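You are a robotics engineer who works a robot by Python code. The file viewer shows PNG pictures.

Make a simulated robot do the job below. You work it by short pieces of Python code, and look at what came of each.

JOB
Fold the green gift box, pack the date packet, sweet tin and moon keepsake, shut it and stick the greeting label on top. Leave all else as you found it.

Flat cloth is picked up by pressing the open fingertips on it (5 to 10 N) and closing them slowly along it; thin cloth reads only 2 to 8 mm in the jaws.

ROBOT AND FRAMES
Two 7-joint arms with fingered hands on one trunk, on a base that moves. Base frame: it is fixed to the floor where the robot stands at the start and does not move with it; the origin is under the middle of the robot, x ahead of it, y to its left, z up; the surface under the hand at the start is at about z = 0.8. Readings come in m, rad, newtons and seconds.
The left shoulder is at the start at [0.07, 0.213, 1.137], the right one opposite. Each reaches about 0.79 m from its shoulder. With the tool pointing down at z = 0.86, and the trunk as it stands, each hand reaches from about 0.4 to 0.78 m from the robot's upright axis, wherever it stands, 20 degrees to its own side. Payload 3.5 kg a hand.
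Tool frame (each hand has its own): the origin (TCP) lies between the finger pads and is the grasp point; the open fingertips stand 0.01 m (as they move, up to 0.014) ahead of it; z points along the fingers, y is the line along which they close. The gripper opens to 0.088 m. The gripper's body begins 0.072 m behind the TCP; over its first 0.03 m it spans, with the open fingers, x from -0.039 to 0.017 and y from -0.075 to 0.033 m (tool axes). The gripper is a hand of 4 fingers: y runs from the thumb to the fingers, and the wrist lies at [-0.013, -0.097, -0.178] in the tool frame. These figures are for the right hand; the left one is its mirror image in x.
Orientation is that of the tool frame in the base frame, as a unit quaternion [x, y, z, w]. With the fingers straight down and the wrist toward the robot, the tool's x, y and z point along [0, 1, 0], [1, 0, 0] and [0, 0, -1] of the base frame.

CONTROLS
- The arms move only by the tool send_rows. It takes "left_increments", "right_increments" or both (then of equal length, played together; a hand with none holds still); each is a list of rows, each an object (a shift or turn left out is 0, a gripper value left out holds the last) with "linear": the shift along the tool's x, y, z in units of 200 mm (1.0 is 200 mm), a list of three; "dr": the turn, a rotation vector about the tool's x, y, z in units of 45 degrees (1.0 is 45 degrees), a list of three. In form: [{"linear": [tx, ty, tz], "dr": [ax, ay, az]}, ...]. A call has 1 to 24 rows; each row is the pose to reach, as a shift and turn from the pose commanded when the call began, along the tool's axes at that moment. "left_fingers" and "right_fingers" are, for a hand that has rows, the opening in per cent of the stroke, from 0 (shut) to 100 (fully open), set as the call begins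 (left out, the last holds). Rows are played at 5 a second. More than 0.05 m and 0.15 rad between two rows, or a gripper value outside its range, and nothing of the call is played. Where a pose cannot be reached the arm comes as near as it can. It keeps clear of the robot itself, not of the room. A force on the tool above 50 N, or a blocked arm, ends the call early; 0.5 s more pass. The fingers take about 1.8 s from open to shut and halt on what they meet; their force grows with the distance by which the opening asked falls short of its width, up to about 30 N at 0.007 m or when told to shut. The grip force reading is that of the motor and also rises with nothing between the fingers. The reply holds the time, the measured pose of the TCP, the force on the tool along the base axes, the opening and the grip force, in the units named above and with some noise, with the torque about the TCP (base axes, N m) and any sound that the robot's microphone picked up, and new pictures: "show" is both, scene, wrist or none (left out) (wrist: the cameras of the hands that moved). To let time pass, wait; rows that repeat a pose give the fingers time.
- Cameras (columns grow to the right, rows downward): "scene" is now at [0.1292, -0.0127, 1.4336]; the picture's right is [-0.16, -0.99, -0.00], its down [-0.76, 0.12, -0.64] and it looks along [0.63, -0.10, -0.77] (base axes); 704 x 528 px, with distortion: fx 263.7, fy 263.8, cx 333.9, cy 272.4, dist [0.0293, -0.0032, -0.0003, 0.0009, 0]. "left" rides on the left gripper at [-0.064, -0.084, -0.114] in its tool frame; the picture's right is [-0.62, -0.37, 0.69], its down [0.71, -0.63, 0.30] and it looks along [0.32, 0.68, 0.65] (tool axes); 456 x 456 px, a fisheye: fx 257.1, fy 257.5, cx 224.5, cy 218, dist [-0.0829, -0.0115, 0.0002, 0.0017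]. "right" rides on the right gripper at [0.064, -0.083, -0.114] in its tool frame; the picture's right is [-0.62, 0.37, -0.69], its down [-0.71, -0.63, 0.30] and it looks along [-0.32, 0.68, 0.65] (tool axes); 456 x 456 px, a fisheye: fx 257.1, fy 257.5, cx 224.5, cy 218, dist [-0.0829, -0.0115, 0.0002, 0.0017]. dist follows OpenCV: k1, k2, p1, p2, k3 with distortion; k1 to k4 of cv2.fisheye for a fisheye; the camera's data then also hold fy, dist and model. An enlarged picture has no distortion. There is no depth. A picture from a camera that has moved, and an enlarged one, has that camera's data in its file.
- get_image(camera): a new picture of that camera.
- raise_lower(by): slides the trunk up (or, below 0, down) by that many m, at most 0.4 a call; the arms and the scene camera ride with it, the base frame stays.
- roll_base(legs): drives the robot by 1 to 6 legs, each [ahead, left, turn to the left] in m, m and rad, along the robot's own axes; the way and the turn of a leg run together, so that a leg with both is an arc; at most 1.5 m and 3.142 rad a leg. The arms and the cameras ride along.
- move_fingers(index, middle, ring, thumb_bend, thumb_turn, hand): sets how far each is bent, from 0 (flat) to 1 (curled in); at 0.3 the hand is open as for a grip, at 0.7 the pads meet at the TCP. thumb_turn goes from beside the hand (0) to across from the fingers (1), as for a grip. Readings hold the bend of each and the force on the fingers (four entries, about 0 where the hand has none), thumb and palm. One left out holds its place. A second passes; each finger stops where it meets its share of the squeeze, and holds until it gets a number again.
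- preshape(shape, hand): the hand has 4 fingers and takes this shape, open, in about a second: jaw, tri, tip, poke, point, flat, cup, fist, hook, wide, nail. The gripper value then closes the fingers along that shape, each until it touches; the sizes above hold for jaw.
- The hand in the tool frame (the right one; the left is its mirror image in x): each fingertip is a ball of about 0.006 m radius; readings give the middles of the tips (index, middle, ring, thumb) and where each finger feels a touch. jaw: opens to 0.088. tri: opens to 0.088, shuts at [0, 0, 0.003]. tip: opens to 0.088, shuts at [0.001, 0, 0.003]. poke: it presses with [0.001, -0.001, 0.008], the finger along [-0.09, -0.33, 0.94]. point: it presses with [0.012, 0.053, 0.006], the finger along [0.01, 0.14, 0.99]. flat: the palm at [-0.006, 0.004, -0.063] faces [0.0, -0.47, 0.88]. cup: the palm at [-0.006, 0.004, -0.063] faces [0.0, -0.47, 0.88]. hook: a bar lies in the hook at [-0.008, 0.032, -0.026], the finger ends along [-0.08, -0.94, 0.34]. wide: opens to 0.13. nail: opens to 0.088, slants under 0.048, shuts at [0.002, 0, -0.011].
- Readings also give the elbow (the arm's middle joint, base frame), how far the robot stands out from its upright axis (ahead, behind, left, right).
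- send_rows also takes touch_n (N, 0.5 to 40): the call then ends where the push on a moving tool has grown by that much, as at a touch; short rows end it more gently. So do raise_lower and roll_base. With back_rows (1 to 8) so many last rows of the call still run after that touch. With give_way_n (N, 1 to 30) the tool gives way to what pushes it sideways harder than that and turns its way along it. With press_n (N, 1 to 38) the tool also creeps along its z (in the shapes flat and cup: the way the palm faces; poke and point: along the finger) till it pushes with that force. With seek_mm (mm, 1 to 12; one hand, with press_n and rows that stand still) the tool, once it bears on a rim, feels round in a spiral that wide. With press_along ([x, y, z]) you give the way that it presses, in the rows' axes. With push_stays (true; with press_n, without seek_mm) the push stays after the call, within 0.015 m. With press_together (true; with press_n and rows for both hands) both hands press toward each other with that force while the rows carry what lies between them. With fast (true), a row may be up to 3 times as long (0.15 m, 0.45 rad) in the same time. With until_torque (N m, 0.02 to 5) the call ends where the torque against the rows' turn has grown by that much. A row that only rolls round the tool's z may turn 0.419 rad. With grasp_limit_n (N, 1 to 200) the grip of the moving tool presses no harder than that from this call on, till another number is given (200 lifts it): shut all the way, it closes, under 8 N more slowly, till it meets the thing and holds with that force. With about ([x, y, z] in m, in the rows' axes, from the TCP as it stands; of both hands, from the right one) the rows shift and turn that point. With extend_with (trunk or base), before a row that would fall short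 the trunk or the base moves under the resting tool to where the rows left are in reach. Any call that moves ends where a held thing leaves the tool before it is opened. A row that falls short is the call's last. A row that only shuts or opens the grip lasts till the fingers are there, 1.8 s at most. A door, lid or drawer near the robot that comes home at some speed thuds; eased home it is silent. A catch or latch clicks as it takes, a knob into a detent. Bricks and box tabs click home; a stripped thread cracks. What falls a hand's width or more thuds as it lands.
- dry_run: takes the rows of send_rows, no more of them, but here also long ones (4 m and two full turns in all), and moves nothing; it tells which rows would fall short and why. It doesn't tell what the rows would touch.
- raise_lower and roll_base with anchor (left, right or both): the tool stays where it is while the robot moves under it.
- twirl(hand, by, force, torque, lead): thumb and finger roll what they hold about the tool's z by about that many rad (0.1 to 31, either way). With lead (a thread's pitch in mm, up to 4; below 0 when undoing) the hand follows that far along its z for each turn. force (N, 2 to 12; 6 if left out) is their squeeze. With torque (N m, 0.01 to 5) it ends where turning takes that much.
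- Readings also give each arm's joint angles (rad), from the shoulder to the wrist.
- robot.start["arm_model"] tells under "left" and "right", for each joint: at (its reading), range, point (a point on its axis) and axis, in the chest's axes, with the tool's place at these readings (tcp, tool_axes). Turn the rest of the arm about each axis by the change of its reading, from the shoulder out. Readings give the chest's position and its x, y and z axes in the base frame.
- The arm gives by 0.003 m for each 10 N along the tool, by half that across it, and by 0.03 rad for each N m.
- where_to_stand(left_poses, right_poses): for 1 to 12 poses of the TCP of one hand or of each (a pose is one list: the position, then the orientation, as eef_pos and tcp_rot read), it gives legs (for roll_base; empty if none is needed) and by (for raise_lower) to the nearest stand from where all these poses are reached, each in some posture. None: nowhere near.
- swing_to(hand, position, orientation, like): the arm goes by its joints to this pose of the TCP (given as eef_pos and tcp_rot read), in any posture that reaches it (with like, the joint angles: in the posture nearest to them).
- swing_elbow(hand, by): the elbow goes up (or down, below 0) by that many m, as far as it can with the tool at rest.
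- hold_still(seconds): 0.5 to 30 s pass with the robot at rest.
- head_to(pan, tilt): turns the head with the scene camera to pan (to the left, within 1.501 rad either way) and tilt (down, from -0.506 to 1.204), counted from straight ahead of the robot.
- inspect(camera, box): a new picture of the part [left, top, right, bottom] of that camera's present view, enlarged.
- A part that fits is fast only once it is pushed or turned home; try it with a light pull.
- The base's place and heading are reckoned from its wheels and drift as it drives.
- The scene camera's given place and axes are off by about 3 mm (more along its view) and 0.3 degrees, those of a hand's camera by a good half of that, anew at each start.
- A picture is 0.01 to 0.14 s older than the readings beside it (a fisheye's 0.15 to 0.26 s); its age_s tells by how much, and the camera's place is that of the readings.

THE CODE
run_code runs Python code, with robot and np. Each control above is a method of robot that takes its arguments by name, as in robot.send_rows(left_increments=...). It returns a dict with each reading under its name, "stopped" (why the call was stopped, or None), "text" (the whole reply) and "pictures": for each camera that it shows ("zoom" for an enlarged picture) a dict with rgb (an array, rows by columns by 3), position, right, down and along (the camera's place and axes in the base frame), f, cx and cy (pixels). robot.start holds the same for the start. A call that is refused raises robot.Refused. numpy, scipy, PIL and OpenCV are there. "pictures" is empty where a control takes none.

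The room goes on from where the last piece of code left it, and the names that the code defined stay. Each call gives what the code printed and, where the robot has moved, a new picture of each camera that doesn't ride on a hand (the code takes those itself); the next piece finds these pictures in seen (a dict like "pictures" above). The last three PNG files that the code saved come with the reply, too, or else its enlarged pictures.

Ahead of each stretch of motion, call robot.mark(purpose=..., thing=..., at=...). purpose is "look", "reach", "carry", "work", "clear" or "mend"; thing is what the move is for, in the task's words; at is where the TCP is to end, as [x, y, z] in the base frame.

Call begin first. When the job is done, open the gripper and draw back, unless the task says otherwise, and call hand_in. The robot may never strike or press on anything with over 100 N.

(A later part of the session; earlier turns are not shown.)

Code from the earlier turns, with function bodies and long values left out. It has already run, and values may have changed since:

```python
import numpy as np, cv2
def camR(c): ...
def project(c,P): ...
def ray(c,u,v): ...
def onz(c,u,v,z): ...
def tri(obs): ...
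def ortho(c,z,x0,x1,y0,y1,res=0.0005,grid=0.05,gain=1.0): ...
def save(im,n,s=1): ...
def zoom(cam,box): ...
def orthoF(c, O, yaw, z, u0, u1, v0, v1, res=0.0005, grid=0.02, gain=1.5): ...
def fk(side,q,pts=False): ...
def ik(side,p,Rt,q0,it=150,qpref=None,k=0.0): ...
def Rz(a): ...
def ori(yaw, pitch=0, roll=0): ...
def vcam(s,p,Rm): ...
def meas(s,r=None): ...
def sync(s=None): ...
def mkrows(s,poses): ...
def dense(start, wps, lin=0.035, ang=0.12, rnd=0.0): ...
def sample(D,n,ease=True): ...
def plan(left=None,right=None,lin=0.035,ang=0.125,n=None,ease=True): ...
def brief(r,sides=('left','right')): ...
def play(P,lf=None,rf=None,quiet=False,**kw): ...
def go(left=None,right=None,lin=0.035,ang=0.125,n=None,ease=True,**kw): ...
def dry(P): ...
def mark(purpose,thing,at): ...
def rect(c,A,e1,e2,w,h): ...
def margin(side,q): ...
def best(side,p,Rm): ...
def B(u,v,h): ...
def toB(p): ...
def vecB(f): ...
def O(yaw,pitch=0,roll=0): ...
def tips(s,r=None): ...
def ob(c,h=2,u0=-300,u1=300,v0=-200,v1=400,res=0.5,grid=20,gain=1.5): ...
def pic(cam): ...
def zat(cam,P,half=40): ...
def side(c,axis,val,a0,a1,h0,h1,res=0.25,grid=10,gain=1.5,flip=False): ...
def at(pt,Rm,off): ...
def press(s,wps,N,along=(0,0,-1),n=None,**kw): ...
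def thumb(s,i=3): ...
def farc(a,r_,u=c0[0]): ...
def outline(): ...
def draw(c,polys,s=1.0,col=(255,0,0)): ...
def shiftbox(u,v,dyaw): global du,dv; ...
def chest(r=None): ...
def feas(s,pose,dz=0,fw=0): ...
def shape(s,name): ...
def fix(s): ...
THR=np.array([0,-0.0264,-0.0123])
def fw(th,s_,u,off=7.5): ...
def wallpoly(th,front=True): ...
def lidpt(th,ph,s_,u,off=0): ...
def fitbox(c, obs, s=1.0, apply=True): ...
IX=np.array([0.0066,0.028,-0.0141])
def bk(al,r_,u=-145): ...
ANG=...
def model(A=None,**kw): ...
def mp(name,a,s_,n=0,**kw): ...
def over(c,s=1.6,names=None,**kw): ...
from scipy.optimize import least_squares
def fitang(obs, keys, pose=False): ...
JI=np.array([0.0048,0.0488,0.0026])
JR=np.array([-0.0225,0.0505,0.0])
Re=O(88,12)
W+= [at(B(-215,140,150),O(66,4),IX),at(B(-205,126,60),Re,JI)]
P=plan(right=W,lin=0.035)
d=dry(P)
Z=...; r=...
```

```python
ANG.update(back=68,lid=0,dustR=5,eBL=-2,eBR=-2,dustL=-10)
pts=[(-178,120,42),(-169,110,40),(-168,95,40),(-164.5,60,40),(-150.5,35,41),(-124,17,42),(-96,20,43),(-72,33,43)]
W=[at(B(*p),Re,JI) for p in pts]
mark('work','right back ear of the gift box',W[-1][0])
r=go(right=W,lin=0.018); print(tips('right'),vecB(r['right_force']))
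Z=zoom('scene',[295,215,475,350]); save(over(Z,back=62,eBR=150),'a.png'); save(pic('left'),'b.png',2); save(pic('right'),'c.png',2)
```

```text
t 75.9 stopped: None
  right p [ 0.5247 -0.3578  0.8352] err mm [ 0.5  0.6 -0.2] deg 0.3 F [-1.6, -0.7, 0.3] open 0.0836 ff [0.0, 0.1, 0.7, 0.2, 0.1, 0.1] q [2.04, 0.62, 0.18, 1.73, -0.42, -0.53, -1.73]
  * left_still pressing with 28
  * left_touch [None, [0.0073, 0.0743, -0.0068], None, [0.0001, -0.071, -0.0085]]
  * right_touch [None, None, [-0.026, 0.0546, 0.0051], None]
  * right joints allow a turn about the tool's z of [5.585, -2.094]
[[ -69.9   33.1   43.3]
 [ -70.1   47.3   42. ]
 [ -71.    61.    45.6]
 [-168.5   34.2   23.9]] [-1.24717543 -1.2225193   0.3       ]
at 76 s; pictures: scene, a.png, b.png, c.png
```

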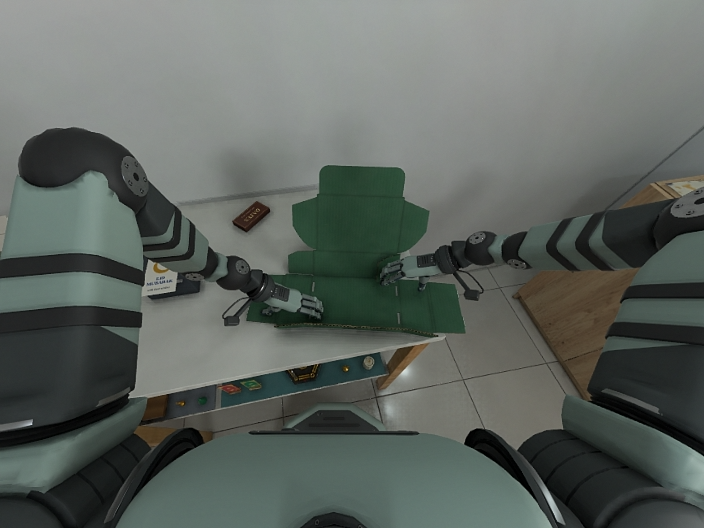

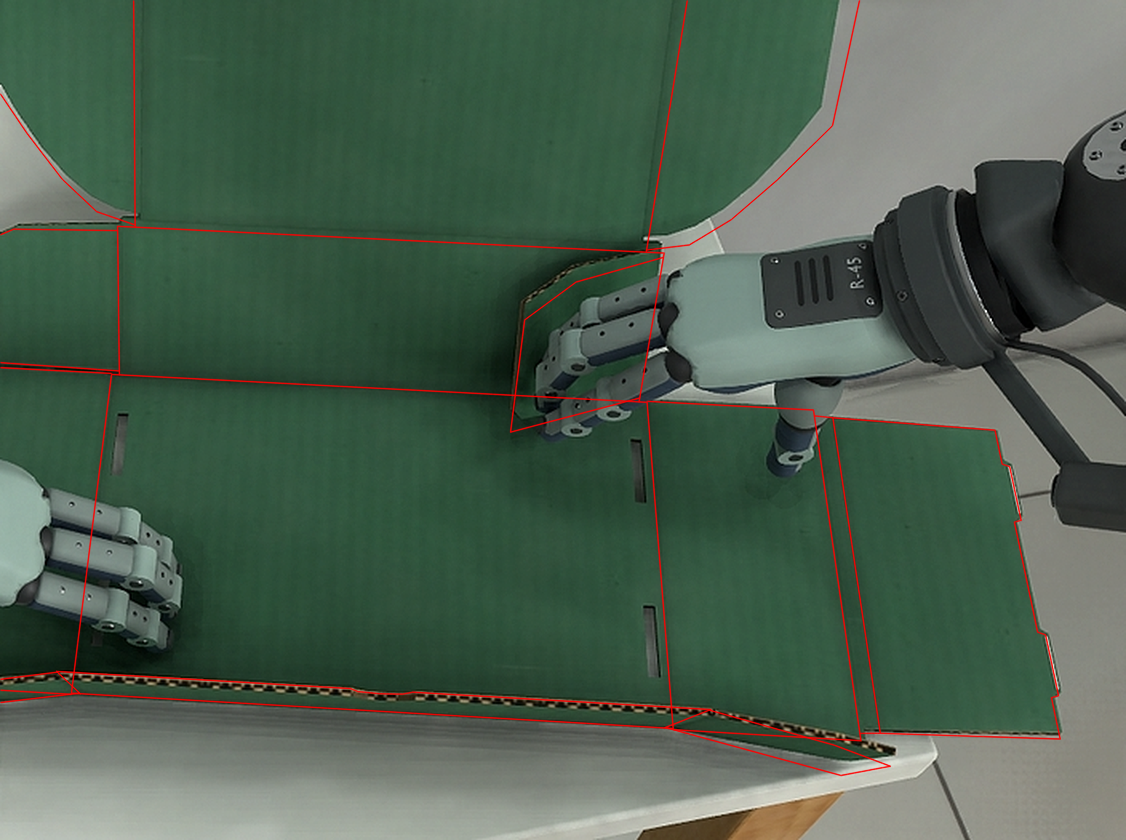

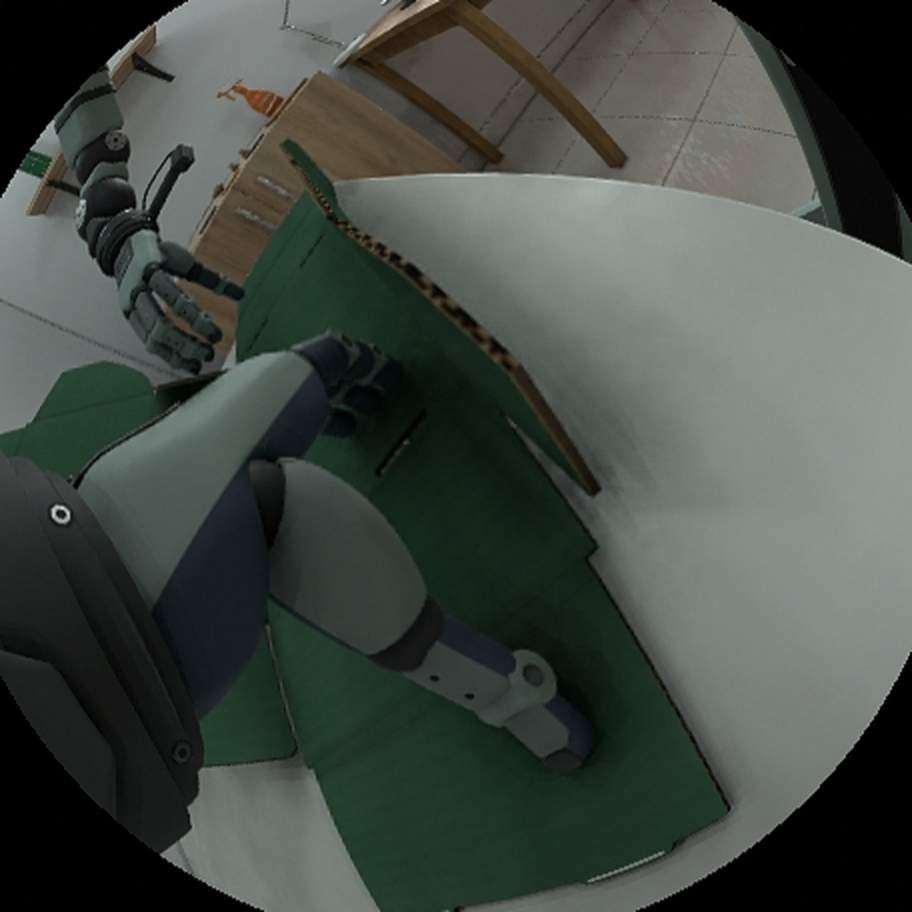

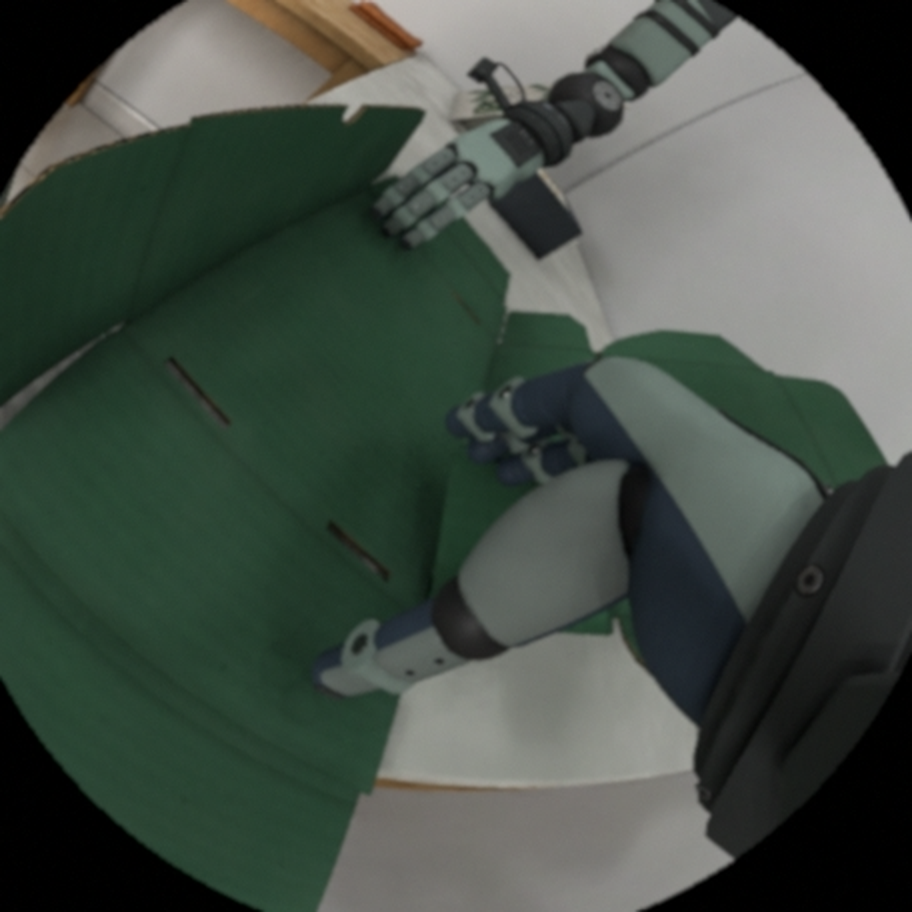

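```python
pts=[(-96,18,43),(-130,5,48),(-165,-20,72),(-182,-65,88),(-186,-135,86),(-178,-155,60),(-171,-148,41)]
W=[at(B(*p),Re,JI) for p in pts]
pts=[(-169,-132,40),(-168,-121,40),(-164.5,-87,40),(-150.5,-62,40),(-124,-43,40),(-96,-45,41),(-71,-59,41)]
W2=[at(B(*p),Re,JI) for p in pts]
d=dry(plan(right=W+W2))
if 'every row' in d['text']:
    mark('reach','right front ear of the gift box',W[-1][0])
    r=go(right=W,lin=0.03); print(tips('right'))
    Z=zoom('scene',[295,225,475,360]); save(over(Z,back=68,eBR=78),'b.png')
    mark('work','right front ear of the gift box',W2[-1][0])
    r=go(right=W2,lin=0.018); print(tips('right'),vecB(r['right_force']))
    Z=zoom('scene',[295,225,475,360]); save(over(Z,back=68,eBR=78,front=68,eFR=150),'a.png'); save(pic('left'),'c.png',2)
```

```text
every row is in reach
right fingertips at the last pose, as now bent (base frame): [[0.455, -0.275, 0.841], [0.468, -0.28, 0.84], [0.481, -0.286, 0.843], [0.42, -0.366, 0.821]]
t 78.8 stopped: None
  right p [ 0.3198 -0.3807  0.8314] err mm [ 0.5  1.9 -2. ] deg 0.3 F [0.0, 0.6, 0.1] open 0.0836 ff [0.0, 0.0, 0.0, 0.0, 0.0, 0.0] q [2.49, 0.88, -0.52, 2.24, -0.37, -0.5, -2.29]
  * left_still pressing with 28
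  * left_touch [None, [0.0071, 0.0735, -0.0058], None, [-0.0002, -0.0704, -0.0087]]
  * right joints allow a turn about the tool's z of [0.873, -1.222]
[[-167.7 -148.4   39.5]
 [-167.9 -134.2   38.2]
 [-168.8 -120.5   41.8]
 [-266.3 -147.3   20.1]]
t 81.9 stopped: None
  right p [ 0.4416 -0.321   0.8329] err mm [ 2.4  2.1 -0.5] deg 0.3 F [0.2, -0.2, -0.2] open 0.0835 ff [0.5, 0.0, 0.1, 0.0, 0.0, 0.0] q [2.18, 0.72, 0.05, 2.1, -0.35, -0.33, -1.94]
  * left_still pressing with 28
  * left_touch [None, [0.0067, 0.0752, -0.0064], None, [0.0003, -0.0709, -0.0096]]
  * right_touch [[0.0076, 0.0558, 0.0053], None, None, None]
  * right joints allow a turn about the tool's z of [1.396, -1.92]
[[ -66.8  -57.7   41. ]
 [ -67.1  -43.5   39.7]
 [ -67.9  -29.7   43.3]
 [-165.4  -56.6   21.6]] [-0.11077616  0.26024727 -0.2       ]
at 82 s; pictures: scene, b.png, a.png, c.png
```

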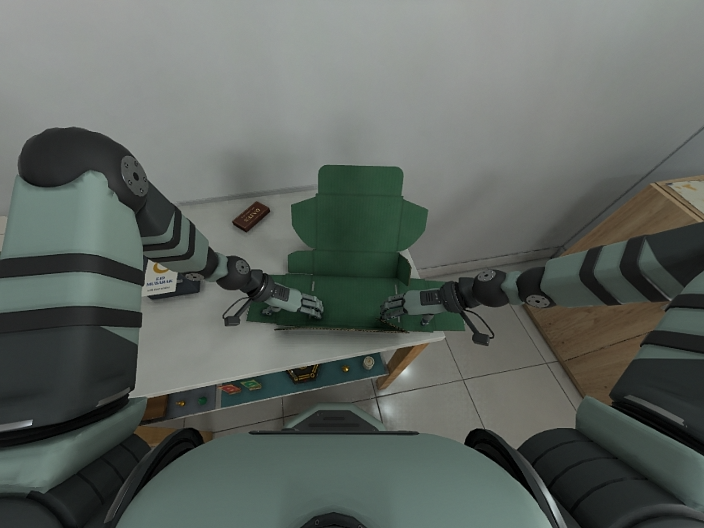

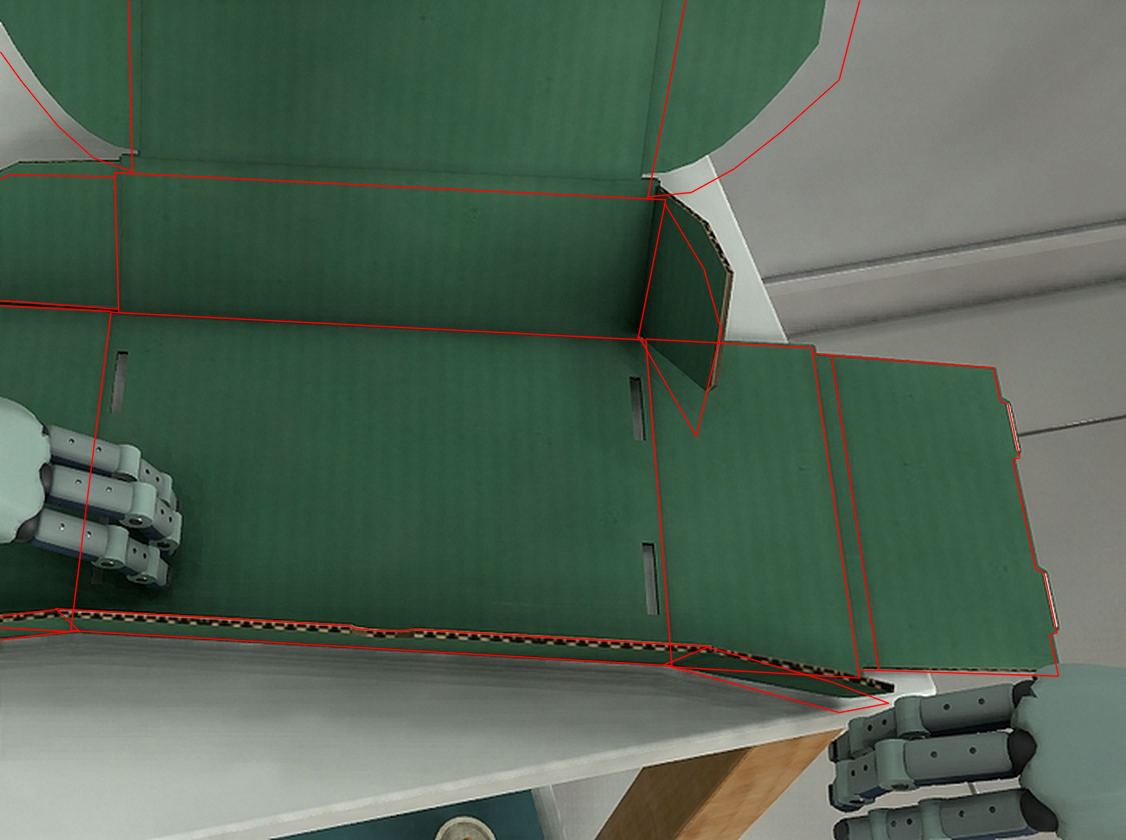

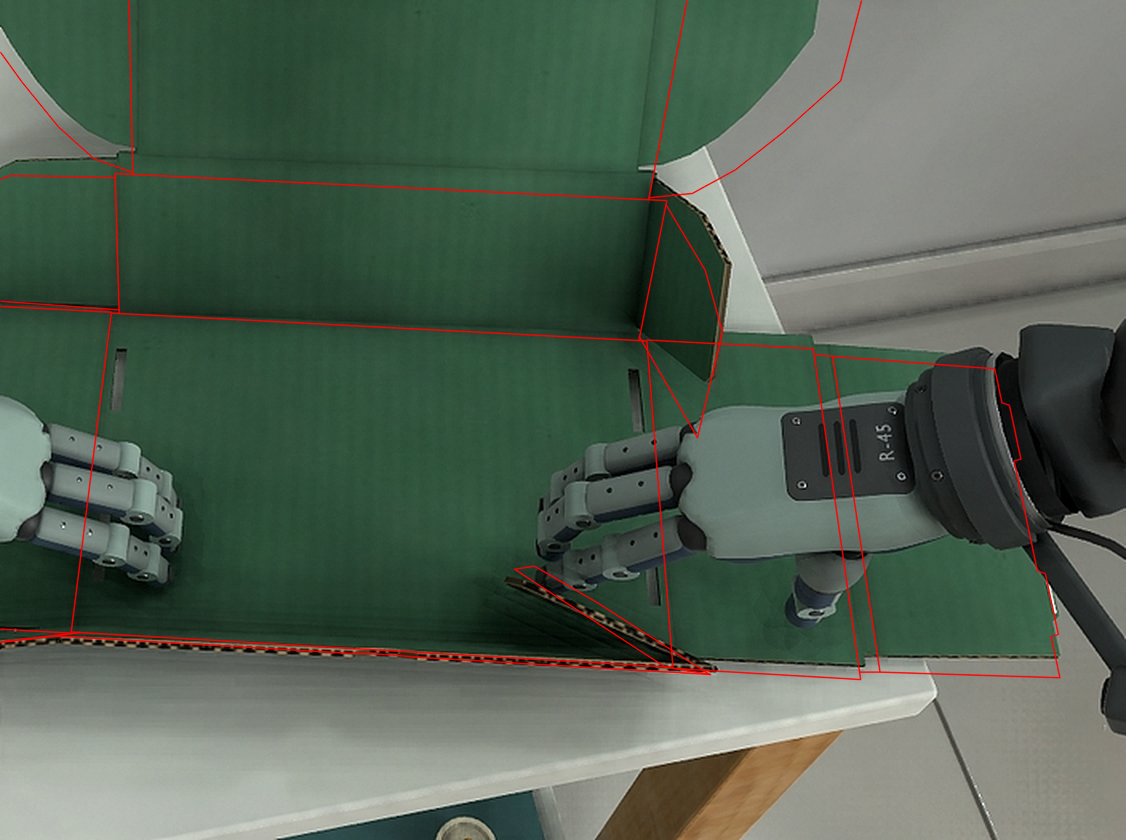

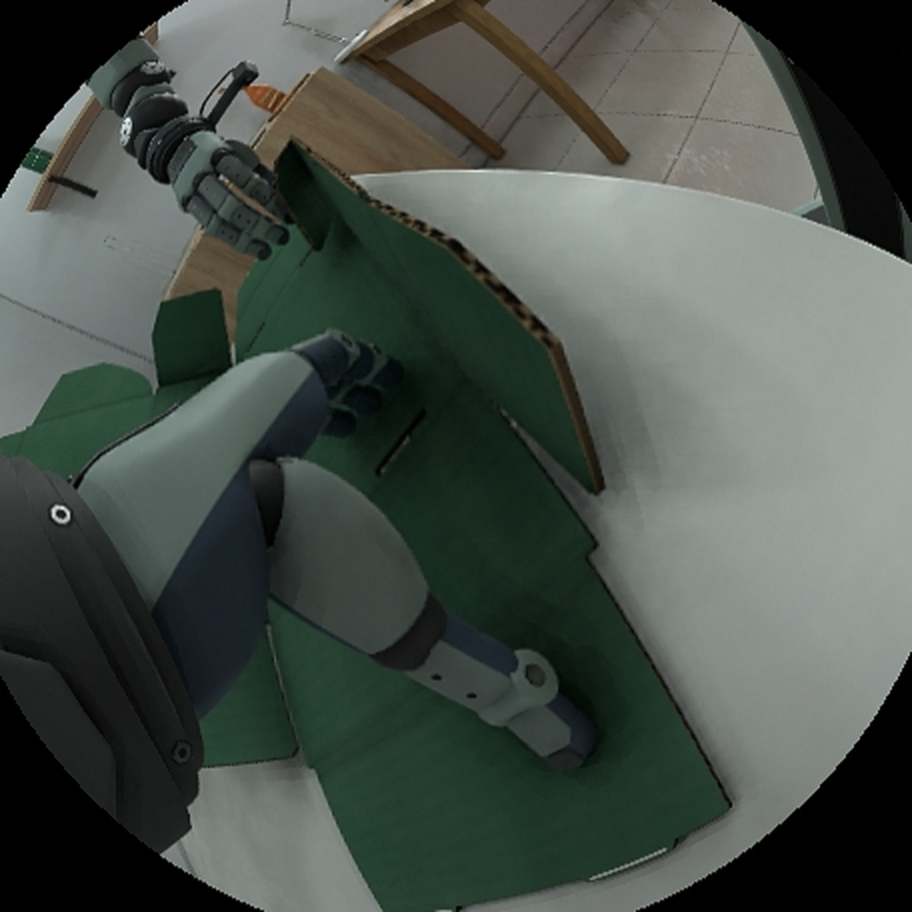

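```python
fitbox(Z,[(119,380,112.3,39,2.5),(635,400,-112.3,39,2.5),(860,663,-192,-75.5,2.5),(812,336,-192,75.5,2.5),(1057,656,-270,-70,1)],1.6)
WT=np.array([0,-0.0688,-0.0099])
for yaw in (-25,-10,5,20):
    for pit in (16,):
        for dz in (0,0.07):
            print(yaw,pit,dz,feas('left',at(B(100,-45,9),O(yaw,pit),WT),dz))
print(toB(chest()[0]))
```

```text
shift [-0.4  3.3] turn 0.92 res [[-0.9, -0.3], [0.2, -0.2], [1.1, -0.2], [-0.9, -0.7], [0.4, 1.3]]
{'O': array([ 0.53861279, -0.23482684]), 'yaw': np.float64(-21.01911210034999), 'z': 0.8}
-25 16 0 (0.39, [1.49, 0.58, 1.08, 2.12, 0.26, 0.99, -1.15], [400.0, -121.0, 303.0])
-25 16 0.07 (0.56, [1.65, 0.2, 0.51, 1.95, -0.2, 0.98, -0.97], [308.0, -83.0, 405.0])
-10 16 0 (0.42, [1.42, 0.45, 1.27, 2.09, 0.96, 1.19, -0.44], [365.0, -105.0, 289.0])
-10 16 0.07 (0.57, [1.6, 0.17, 0.71, 1.94, 0.46, 1.15, -0.35], [294.0, -81.0, 395.0])
5 16 0 (0.21, [1.88, -0.19, 0.71, 2.05, 1.25, 0.83, 0.83], [186.0, -92.0, 404.0])
5 16 0.07 (0.58, [1.1, 0.45, 1.38, 1.9, 0.76, 1.43, -0.62], [362.0, -133.0, 276.0])
20 16 0 (0.06, [1.9, -0.34, 0.67, 1.99, 1.34, 0.57, 1.15], [145.0, -105.0, 406.0])
20 16 0.07 (0.33, [0.81, 0.45, 1.68, 1.88, 0.6, 1.68, -0.87], [361.0, -174.0, 219.0])
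[  32.6395361 -431.7480734  336.9      ]
at 82 s; pictures: none, as the robot has not moved
```

```python
fix('right')
Rw=O(88,26)
W=[at(B(*p),Re,JI) for p in [(-96,-48,41),(-130,-42,42),(-170,-35,46)]]+[at(B(-296,-4,14),Rw,THR)]
d=dry(plan(right=W))
mark('reach','right side wall of the gift box',W[-1][0])
r=go(right=W,lin=0.03); shape('right','nail')
r=go(right=[at(B(-288,-4,-8),Rw,THR)],rf=45,n=6); print(tips('right'),r['right_fingertips'])
Z=zoom('scene',[295,225,495,375]); save(over(Z,back=57,eBR=70,front=68,eFR=70),'a.png'); save(pic('right'),'b.png',2)
```

```text
every row is in reach
right fingertips at the last pose, as now bent (base frame): [[0.452, -0.439, 0.835], [0.464, -0.445, 0.834], [0.477, -0.451, 0.837], [0.421, -0.525, 0.792]]
t 83.9 stopped: None
  right p [ 0.4382 -0.484   0.8156] err mm [-1.9 -1.1  1.1] deg 0.2 F [0.2, -0.3, -0.4] open 0.0808 ff [0.1, 0.0, 0.0, 0.0, 0.0, 0.1] q [1.82, 1.07, 0.27, 1.39, -0.56, -1.08, -1.89]
  * left_still pressing with 28
  * left_touch [None, [0.0068, 0.0756, -0.006], None, [-0.0002, -0.0701, -0.009]]
  * right joints allow a turn about the tool's z of [5.934, -1.92]
right nail [[0.0007, 0.0506, 0.0021], [-0.007, -0.0036, -0.0386], [-0.021, -0.006, -0.0446], [0.0004, -0.0502, 0.001]] 0.088
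t 86.4 stopped: None
  right p [ 0.4402 -0.4758  0.7924] err mm [-2.8 -0.4 -0.1] deg 0.2 F [0.8, 0.0, 0.9] open 0.0408 ff [0.1, 0.0, 0.0, 0.1, 0.0, 0.0] q [1.69, 1.04, 0.35, 1.34, -0.59, -1.06, -1.9]
  * left_still pressing with 28
  * left_touch [None, [0.0066, 0.0752, -0.0065], None, [-0.0004, -0.0709, -0.0092]]
  * right joints allow a turn about the tool's z of [5.934, -1.92]
[[-242.6   -5.4   13.2]
 [-281.     1.1   27.8]
 [-287.    14.3   32. ]
 [-289.1   -6.1   -9.6]] [[0.0005, 0.0249, -0.011], [-0.0073, -0.003, -0.0408], [-0.0207, -0.0062, -0.047], [-0.0003, -0.0269, -0.0108]]
at 86 s; pictures: scene, a.png, b.png
```

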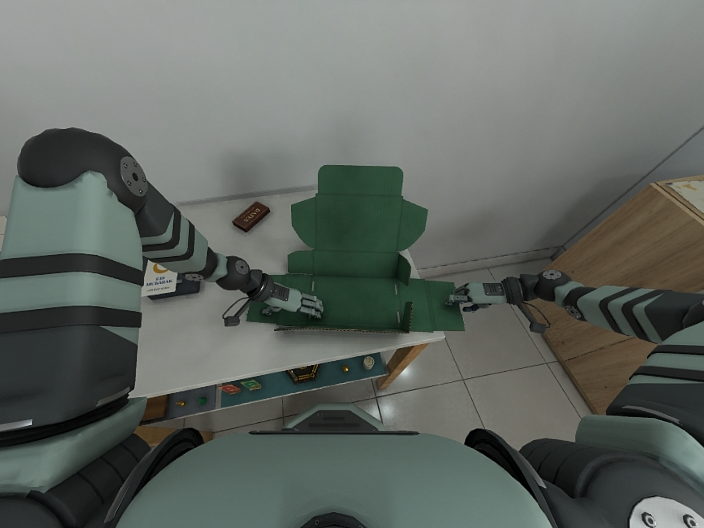

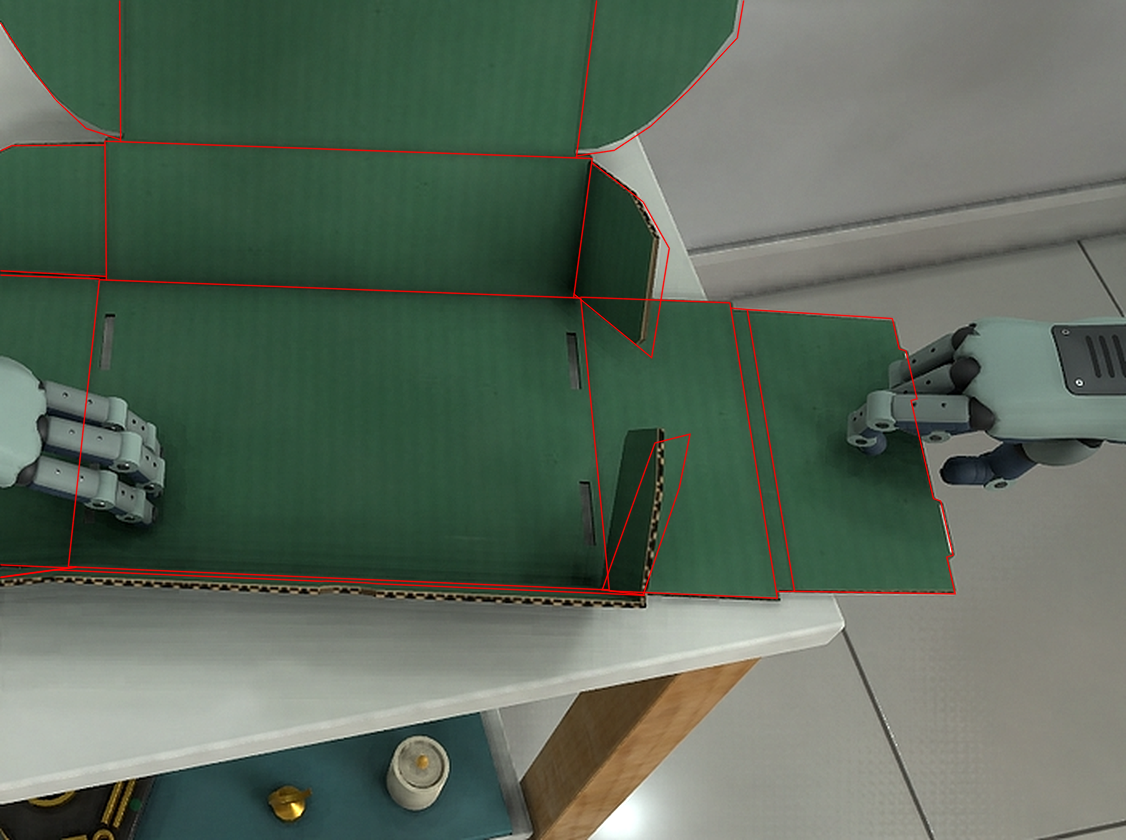

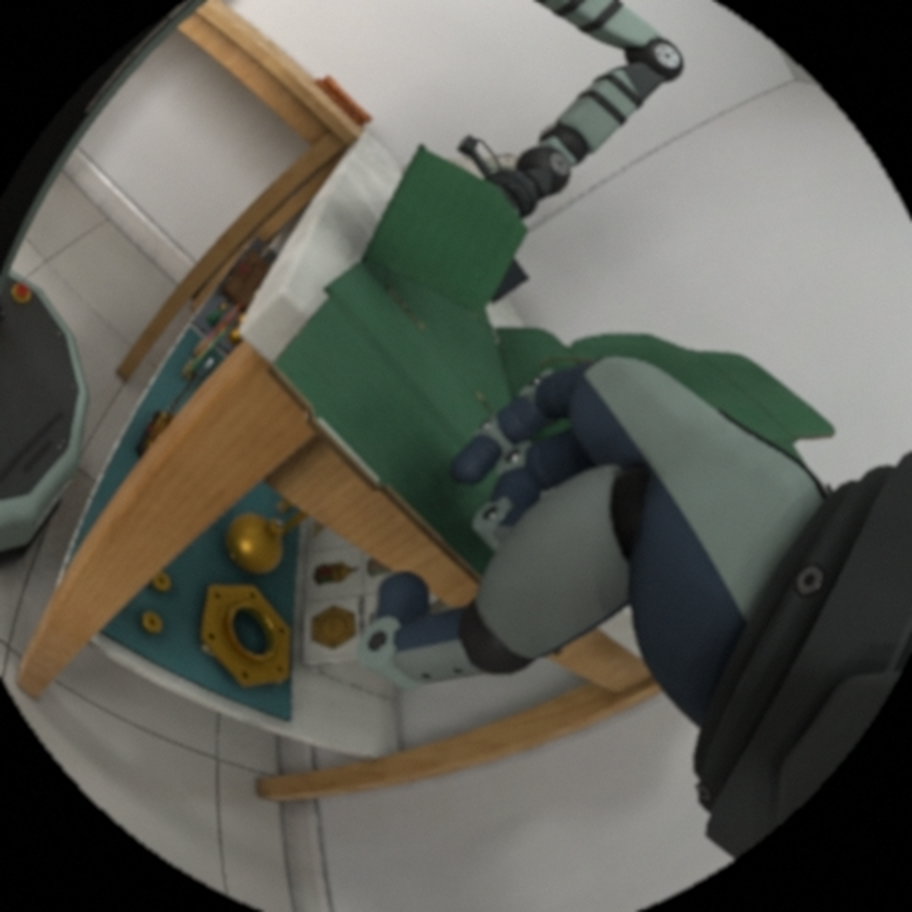

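```python
ANG.update(back=56,eBR=73,front=63,eFR=83)
fix('right'); THR=np.array([-0.0003,-0.0269,-0.0108])
def e_(a): return np.array([np.cos(np.radians(a)),np.sin(np.radians(a))])
def n_(a): return np.array([np.sin(np.radians(a)),-np.cos(np.radians(a))])
def Cpt(th,ph,d,off=7.5):
    return 73*e_(th)+8*e_(th+ph/2)+(70-d)*e_(th+ph)+off*n_(th+ph)+np.array([0,1.5])
def SW(sg,xh,v=0): return B(sg*(119+xh[0]),v,xh[1])
S1=[(0,0,7.5,26),(6,6,8.5,23),(12,13,10,19),(15,22,12,13),(16,33,13.5,4),(17,46,15,-5),(18,60,15,-10)]
S2=[(19,76,14,-8),(20,92,13,-2),(21,108,12,6),(22,120,12,10)]
W0=[at(B(-275,-4,-10.5),Rw,THR),at(B(-263,-4,-10),Rw,THR)]
W1=[at(SW(-1,Cpt(a,b,d_),-4),O(88,p_),THR) for a,b,d_,p_ in S1]; W2=[at(SW(-1,Cpt(a,b,d_),-2),O(88,p_),THR) for a,b,d_,p_ in S2]
print([Cpt(a,b,d_).round().tolist() for a,b,d_,p_ in S1+S2])
d=dry(plan(right=W0+W1+W2))
if 'every row' in d['text']:
    mark('work','right inner wall of the gift box',W1[-1][0])
    r=go(right=W0+W1,lin=0.011,ang=0.08); print(tips('right'),vecB(r['right_force']),r['right_fingertips'][3])
    Z=zoom('scene',[295,225,495,375]); save(over(Z,sideR=18,stripR=30,innerR=30),'a.png'); save(pic('right'),'b.png',2)
```

```text
[[144.0, -6.0], [142.0, 16.0], [137.0, 38.0], [129.0, 53.0], [120.0, 64.0], [108.0, 74.0], [94.0, 82.0], [76.0, 88.0], [57.0, 89.0], [40.0, 85.0], [28.0, 78.0]]
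every row is in reach
right fingertips at the last pose, as now bent (base frame): [[0.504, -0.323, 0.888], [0.498, -0.357, 0.911], [0.509, -0.366, 0.918], [0.485, -0.371, 0.879]]
t 89.9 stopped: None
  right p [ 0.4686 -0.4115  0.8668] err mm [ 0.6 -2.5 -0.1] deg 0.4 F [-0.6, -2.5, 1.5] open 0.0407 ff [0.0, 0.0, 0.0, 0.1, 3.1, 0.0] q [2.38, 0.51, 0.02, 1.96, -0.09, -0.47, -1.79]
  * left_still pressing with 28
  * left_touch [None, [0.0071, 0.0745, -0.0059], None, [0.0003, -0.0711, -0.0092]]
  * right_touch [None, None, None, [0.0005, -0.0218, -0.0141]]
  * right joints allow a turn about the tool's z of [5.236, -1.92]
[[-163.6   -1.6   73.2]
 [-186.     5.2  107.5]
 [-188.5   18.5  114.3]
 [-213.5   -3.    82. ]] [-2.54885969  0.33662186  1.5       ] [0.0001, -0.0258, -0.0108]
at 90 s; pictures: scene, a.png, b.png
```

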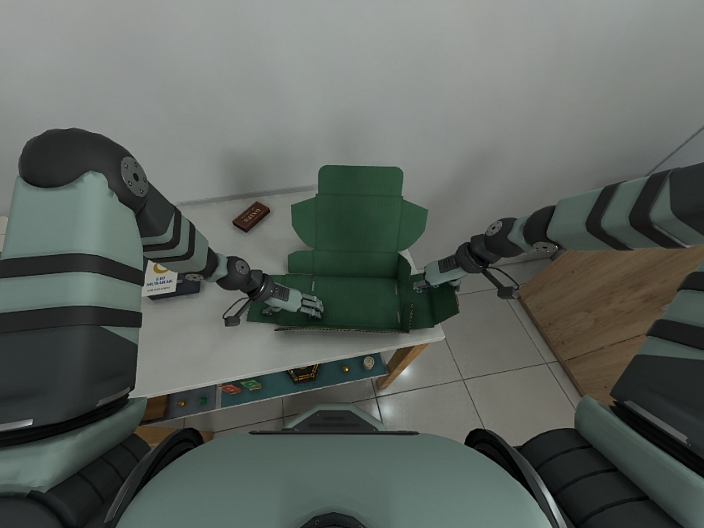

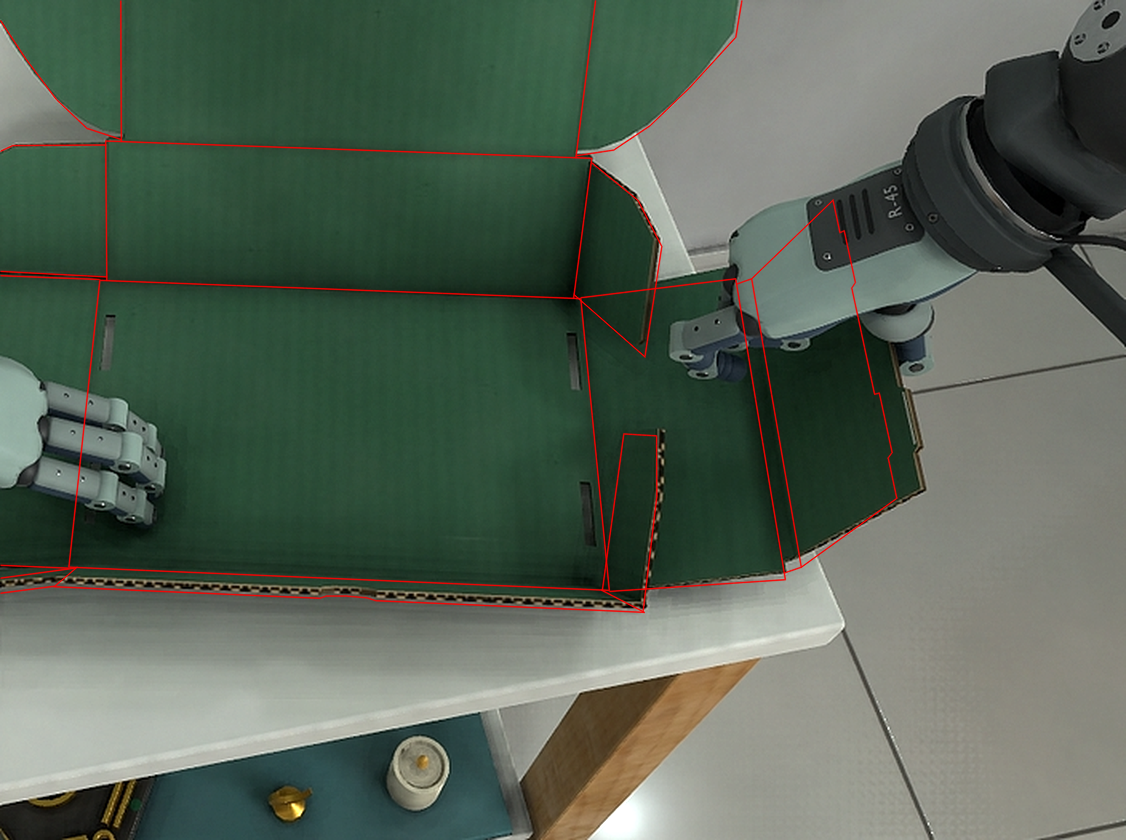

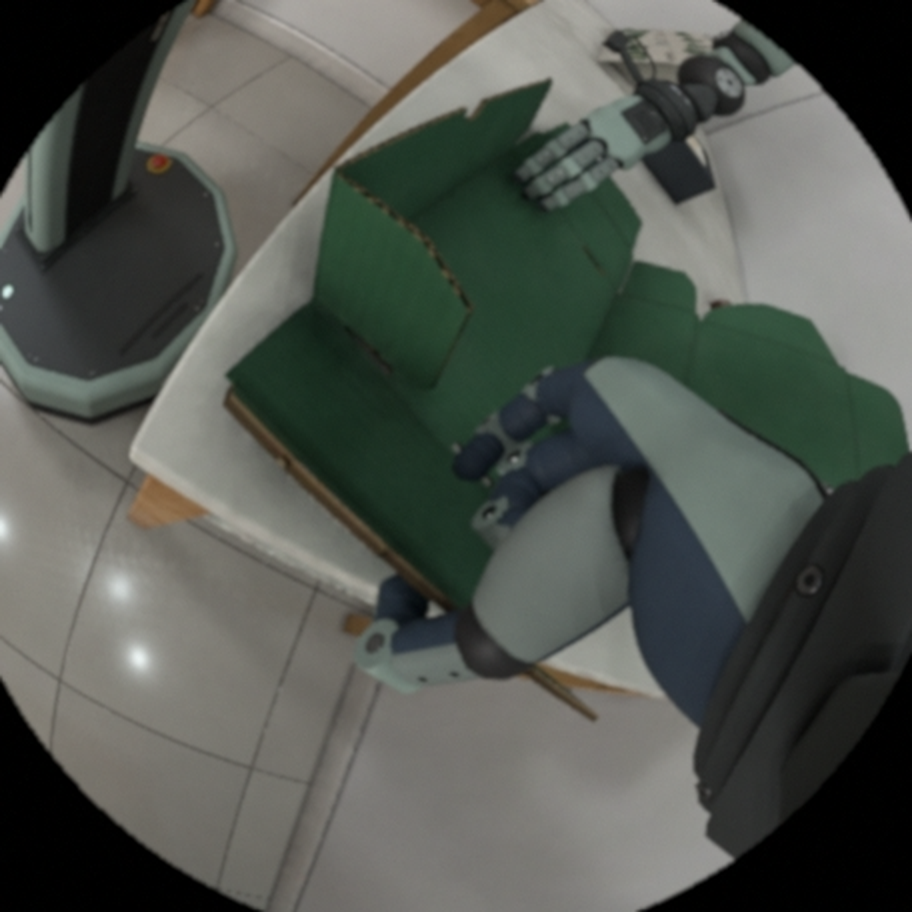

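```python
ANG.update(sideR=25,stripR=23,innerR=23)
def fit2(obs,sd):
    def res(x):
        F=model(**{'side'+sd:x[0],'strip'+sd:x[1]/2,'inner'+sd:x[1]/2})[0]; out=[]
        for c,s,px,py,nm,a,s_ in obs:
            f=F[nm]; Pw=B(*(f[0]+f[1]*a+f[2]*s_)); out+=list((project(c,Pw)-(np.array([px+.5,py+.5])/s-.5))/c['f']*np.linalg.norm(Pw-c['position'])*1000)
        return out
    o=least_squares(res,[ANG['side'+sd],2*ANG['strip'+sd]]); ANG.update({'side'+sd:o.x[0],'strip'+sd:o.x[1]/2,'inner'+sd:o.x[1]/2}); print(o.x.round(1),np.round(o.fun,1)); return o.x
th_,ph_=fit2([(Z,1.6,924,489,'innerR',-70,70),(Z,1.6,786,571,'sideR',-75.5,73)],'R')
t=tips('right')[3]; c=np.array([-t[0]-119,t[2]]); E=Cpt(th_,ph_,0,0); print('d',(E-c)@e_(th_+ph_),'off',(c-E)@n_(th_+ph_))
```

```text
[26.7 41.2] [-0.3  1.1 -1.6 -0.5]
d 22.28553964197665 off 6.366171617778111
at 90 s; pictures: none, as the robot has not moved
```

```python
S2=[(26,55,23,-13),(25,70,24.5,-15),(23,85,26,-16),(21,100,27,-16)]
W2=[at(SW(-1,Cpt(a,b,d_,6.4),-2),O(88,p_),THR) for a,b,d_,p_ in S2]
mark('work','right inner wall of the gift box',W2[-1][0])
r=go(right=W2,lin=0.011,ang=0.08); print(tips('right'),vecB(r['right_force']),r['right_fingertips'][3])
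Z=zoom('scene',[295,225,495,375]); save(over(Z,sideR=21,stripR=50,innerR=50),'a.png'); save(pic('right'),'b.png',2)
```

```text
t 91.4 stopped: None
  right p [ 0.4841 -0.3755  0.8588] err mm [ 0.8 -1.   1.2] deg 0.3 F [0.1, -2.3, 1.3] open 0.0418 ff [0.0, 0.1, 0.0, 0.0, 2.2, 0.1] q [2.33, 0.36, 0.13, 1.98, -0.03, -0.37, -1.66]
  * left_still pressing with 28
  * left_touch [None, [0.007, 0.0748, -0.0063], None, [0.0003, -0.0706, -0.0087]]
  * right_touch [None, None, None, [0.0021, -0.0219, -0.0109]]
  * right joints allow a turn about the tool's z of [5.061, -1.745]
[[-123.9    0.    62.4]
 [-142.7    7.    98.9]
 [-144.5   20.3  105.8]
 [-173.9   -3.2   77.4]] [-2.11109198  0.91830857  1.3       ] [0.0019, -0.0274, -0.0114]
at 91 s; pictures: scene, a.png, b.png
```

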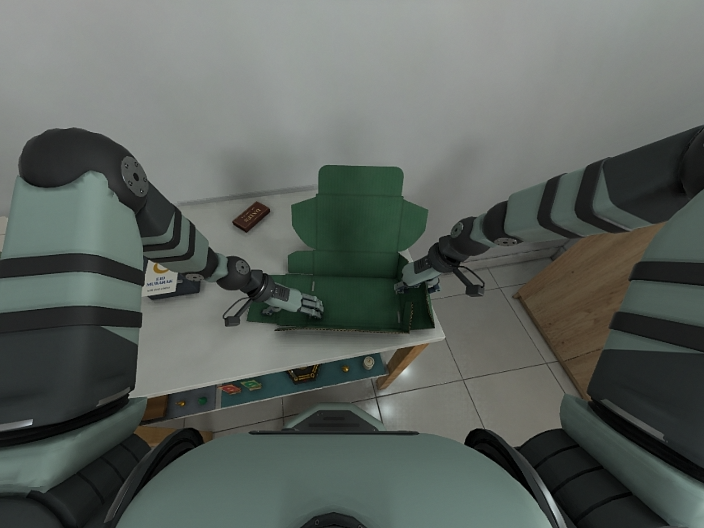

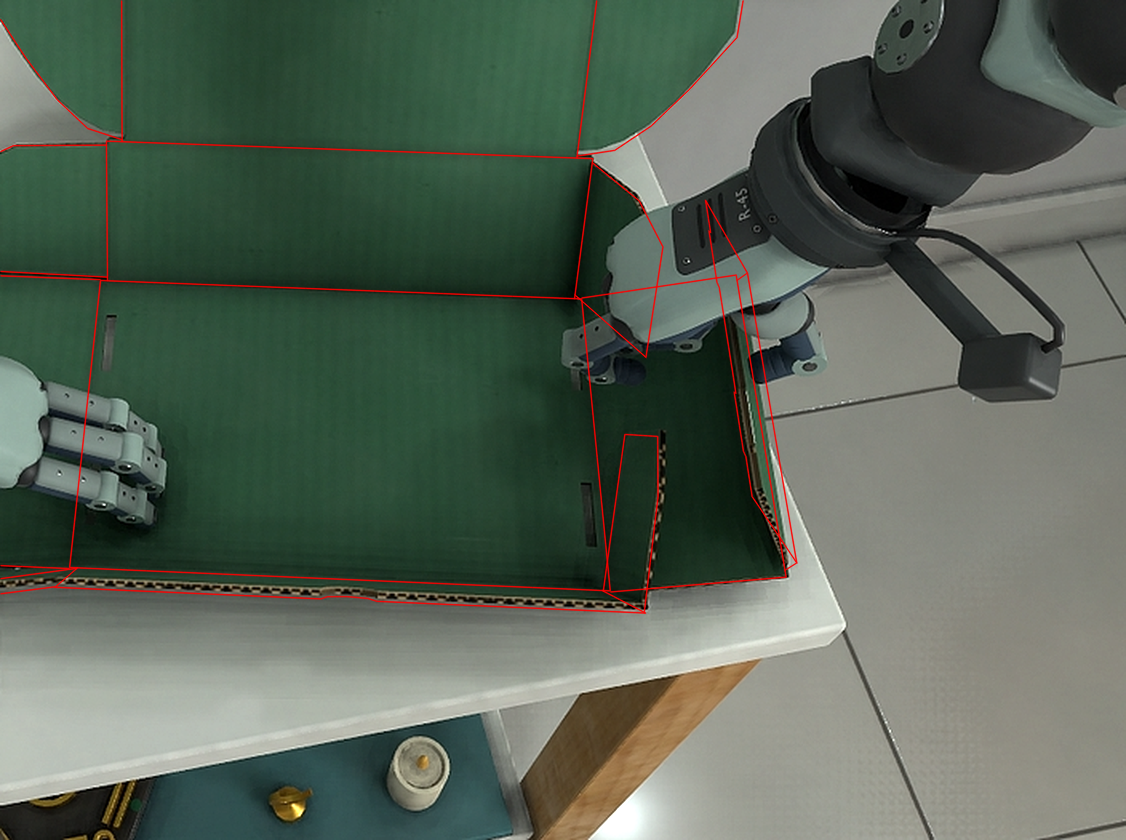

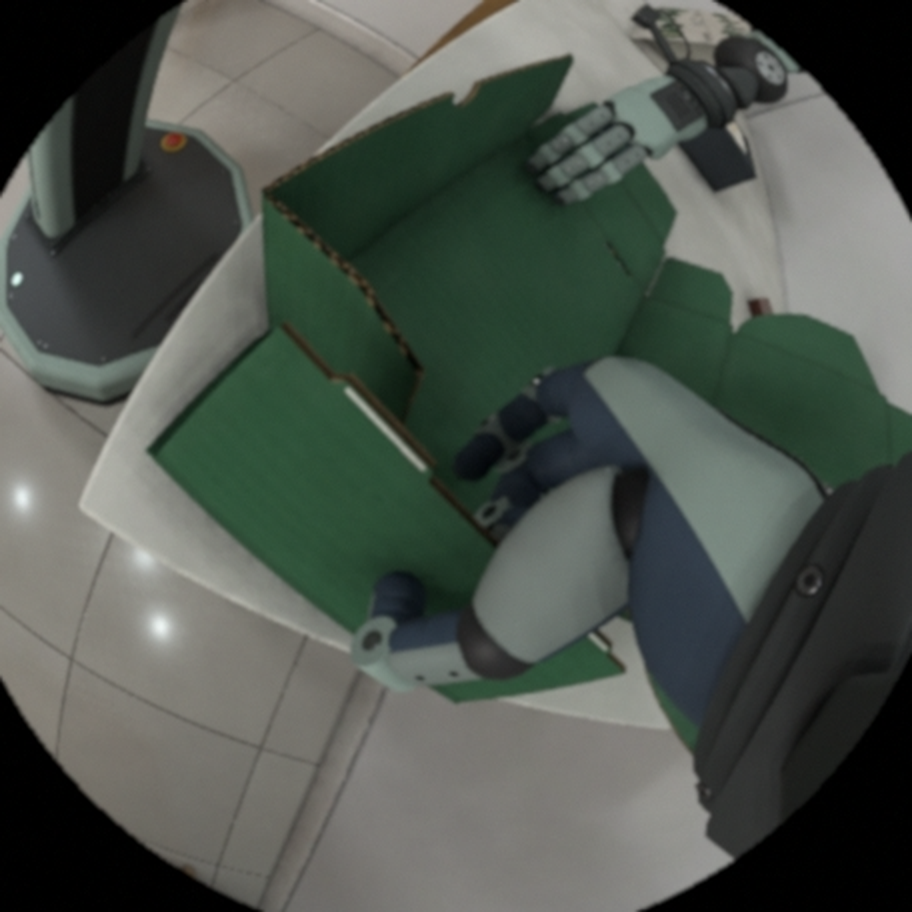

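```python
S=[(20,82,25,-12),(16,62,22,-5),(12,40,16,4)]
W=[at(SW(-1,Cpt(a,b,d_,8),-3),O(88,p_),THR) for a,b,d_,p_ in S]
W+=[at(B(-248,-15,100),O(85,8),THR),at(B(-190,-95,112),O(72,8),THR),at(B(-112,-135,92),O(62,8),THR),at(fw(56,61,-92,9),O(60,8),THR)]
W2=[at(fw(a,61,-90,7),O(60,8),THR) for a in (68,80,91)]
d=dry(plan(right=W+W2))
if 'every row' in d['text']:
    mark('reach','front wall of the gift box',W[-1][0])
    r=go(right=W,lin=0.028); print(tips('right'))
    mark('work','front wall of the gift box',W2[-1][0])
    r=go(right=W2,lin=0.012); print(tips('right'),vecB(r['right_force']))
    Z=zoom('scene',[295,225,495,375]); save(over(Z,sideR=12,stripR=25,innerR=25,front=89),'a.png'); save(pic('left'),'b.png',2)
```

```text
right hand would fall short: row 10, 11 (row 10: joint 4 at its end (1 is at the shoulder); short by 0.03 m and 0.07 rad; another posture of the arm reaches the last pose; with extend_with the robot looks for a place from which the rows are in reach)
right fingertips at the last pose, as now bent (base frame): [[0.472, -0.256, 0.87], [0.451, -0.283, 0.895], [0.457, -0.296, 0.901], [0.43, -0.289, 0.864]]
at 91 s; pictures: scene
```

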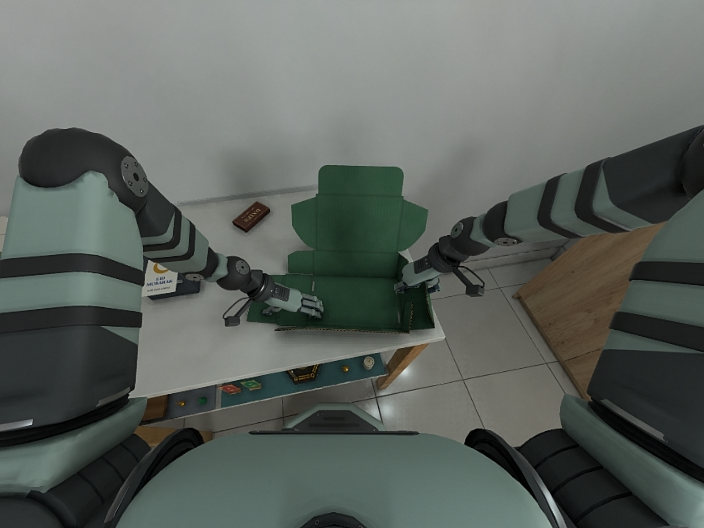

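```python
Rf=O(100,6)
W=[at(SW(-1,Cpt(a,b,d_,8),-3),O(88,p_),THR) for a,b,d_,p_ in S]+[at(B(-248,-15,100),O(88,6),THR),at(B(-215,-105,108),O(94,6),THR)]
W1=[at(B(-130,-128,80),Rf,JR),at(B(-104,-126,52),Rf,JR)]
W2=[at(B(-102,-105,52),Rf,JR),at(B(-102,-83,52),Rf,JR)]
d=dry(plan(right=W+W1+W2))
if 'every row' in d['text']:
    mark('reach','front wall of the gift box',W1[-1][0])
    r=go(right=W,lin=0.028); shape('right','jaw')
    mark('work','front wall of the gift box',W2[-1][0])
    r=go(right=W1+W2,lin=0.018); print(tips('right'),vecB(r['right_force']))
    Z=zoom('scene',[295,225,495,375]); save(over(Z,sideR=12,stripR=25,innerR=25,front=89),'a.png'); save(pic('left'),'b.png',2)
```

```text
every row is in reach
right fingertips at the last pose, as now bent (base frame): [[0.397, -0.321, 0.86], [0.399, -0.354, 0.886], [0.412, -0.36, 0.893], [0.386, -0.373, 0.856]]
t 93.9 stopped: None
  right p [ 0.3714 -0.371   0.8987] err mm [ 0.   0.1 -1.4] deg 0.3 F [0.1, -0.1, 0.2] open 0.0408 ff [0.0, 0.0, 0.1, 0.0, 0.0, 0.0] q [2.67, 0.72, -0.3, 2.26, -0.2, -0.58, -2.07]
  * left_still pressing with 28
  * left_touch [None, [0.0069, 0.075, -0.0068], None, [-0.0007, -0.0717, -0.0089]]
  * right joints allow a turn about the tool's z of [0.698, -1.396]
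right jaw [[0.0052, 0.0488, 0.002], [-0.0096, 0.0449, 0.0036], [-0.0233, 0.0417, 0.0019], [0.0009, -0.0492, 0.0005]] 0.0853
t 97.2 stopped: None
  right p [ 0.3927 -0.3452  0.8463] err mm [-0.2  0.1 -0.4] deg 0.2 F [-1.2, 1.3, 0.9] open 0.0821 ff [0.0, 0.0, 2.3, 0.1, 0.0, 0.0] q [2.34, 0.68, -0.08, 2.16, -0.23, -0.49, -2.12]
  * left_still pressing with 28
  * left_touch [None, [0.0072, 0.0754, -0.0057], None, [0.0, -0.071, -0.009]]
  * right_touch [None, None, [-0.0291, 0.0491, -0.0222], None]
  * right joints allow a turn about the tool's z of [1.047, -1.571]
[[-108.3 -110.4   49.4]
 [-104.1  -96.5   48.7]
 [-101.8  -84.1   52.1]
 [-204.3  -87.8   39.9]] [ 0.78308387 -1.58643615  0.9       ]
at 97 s; pictures: scene, a.png, b.png
```

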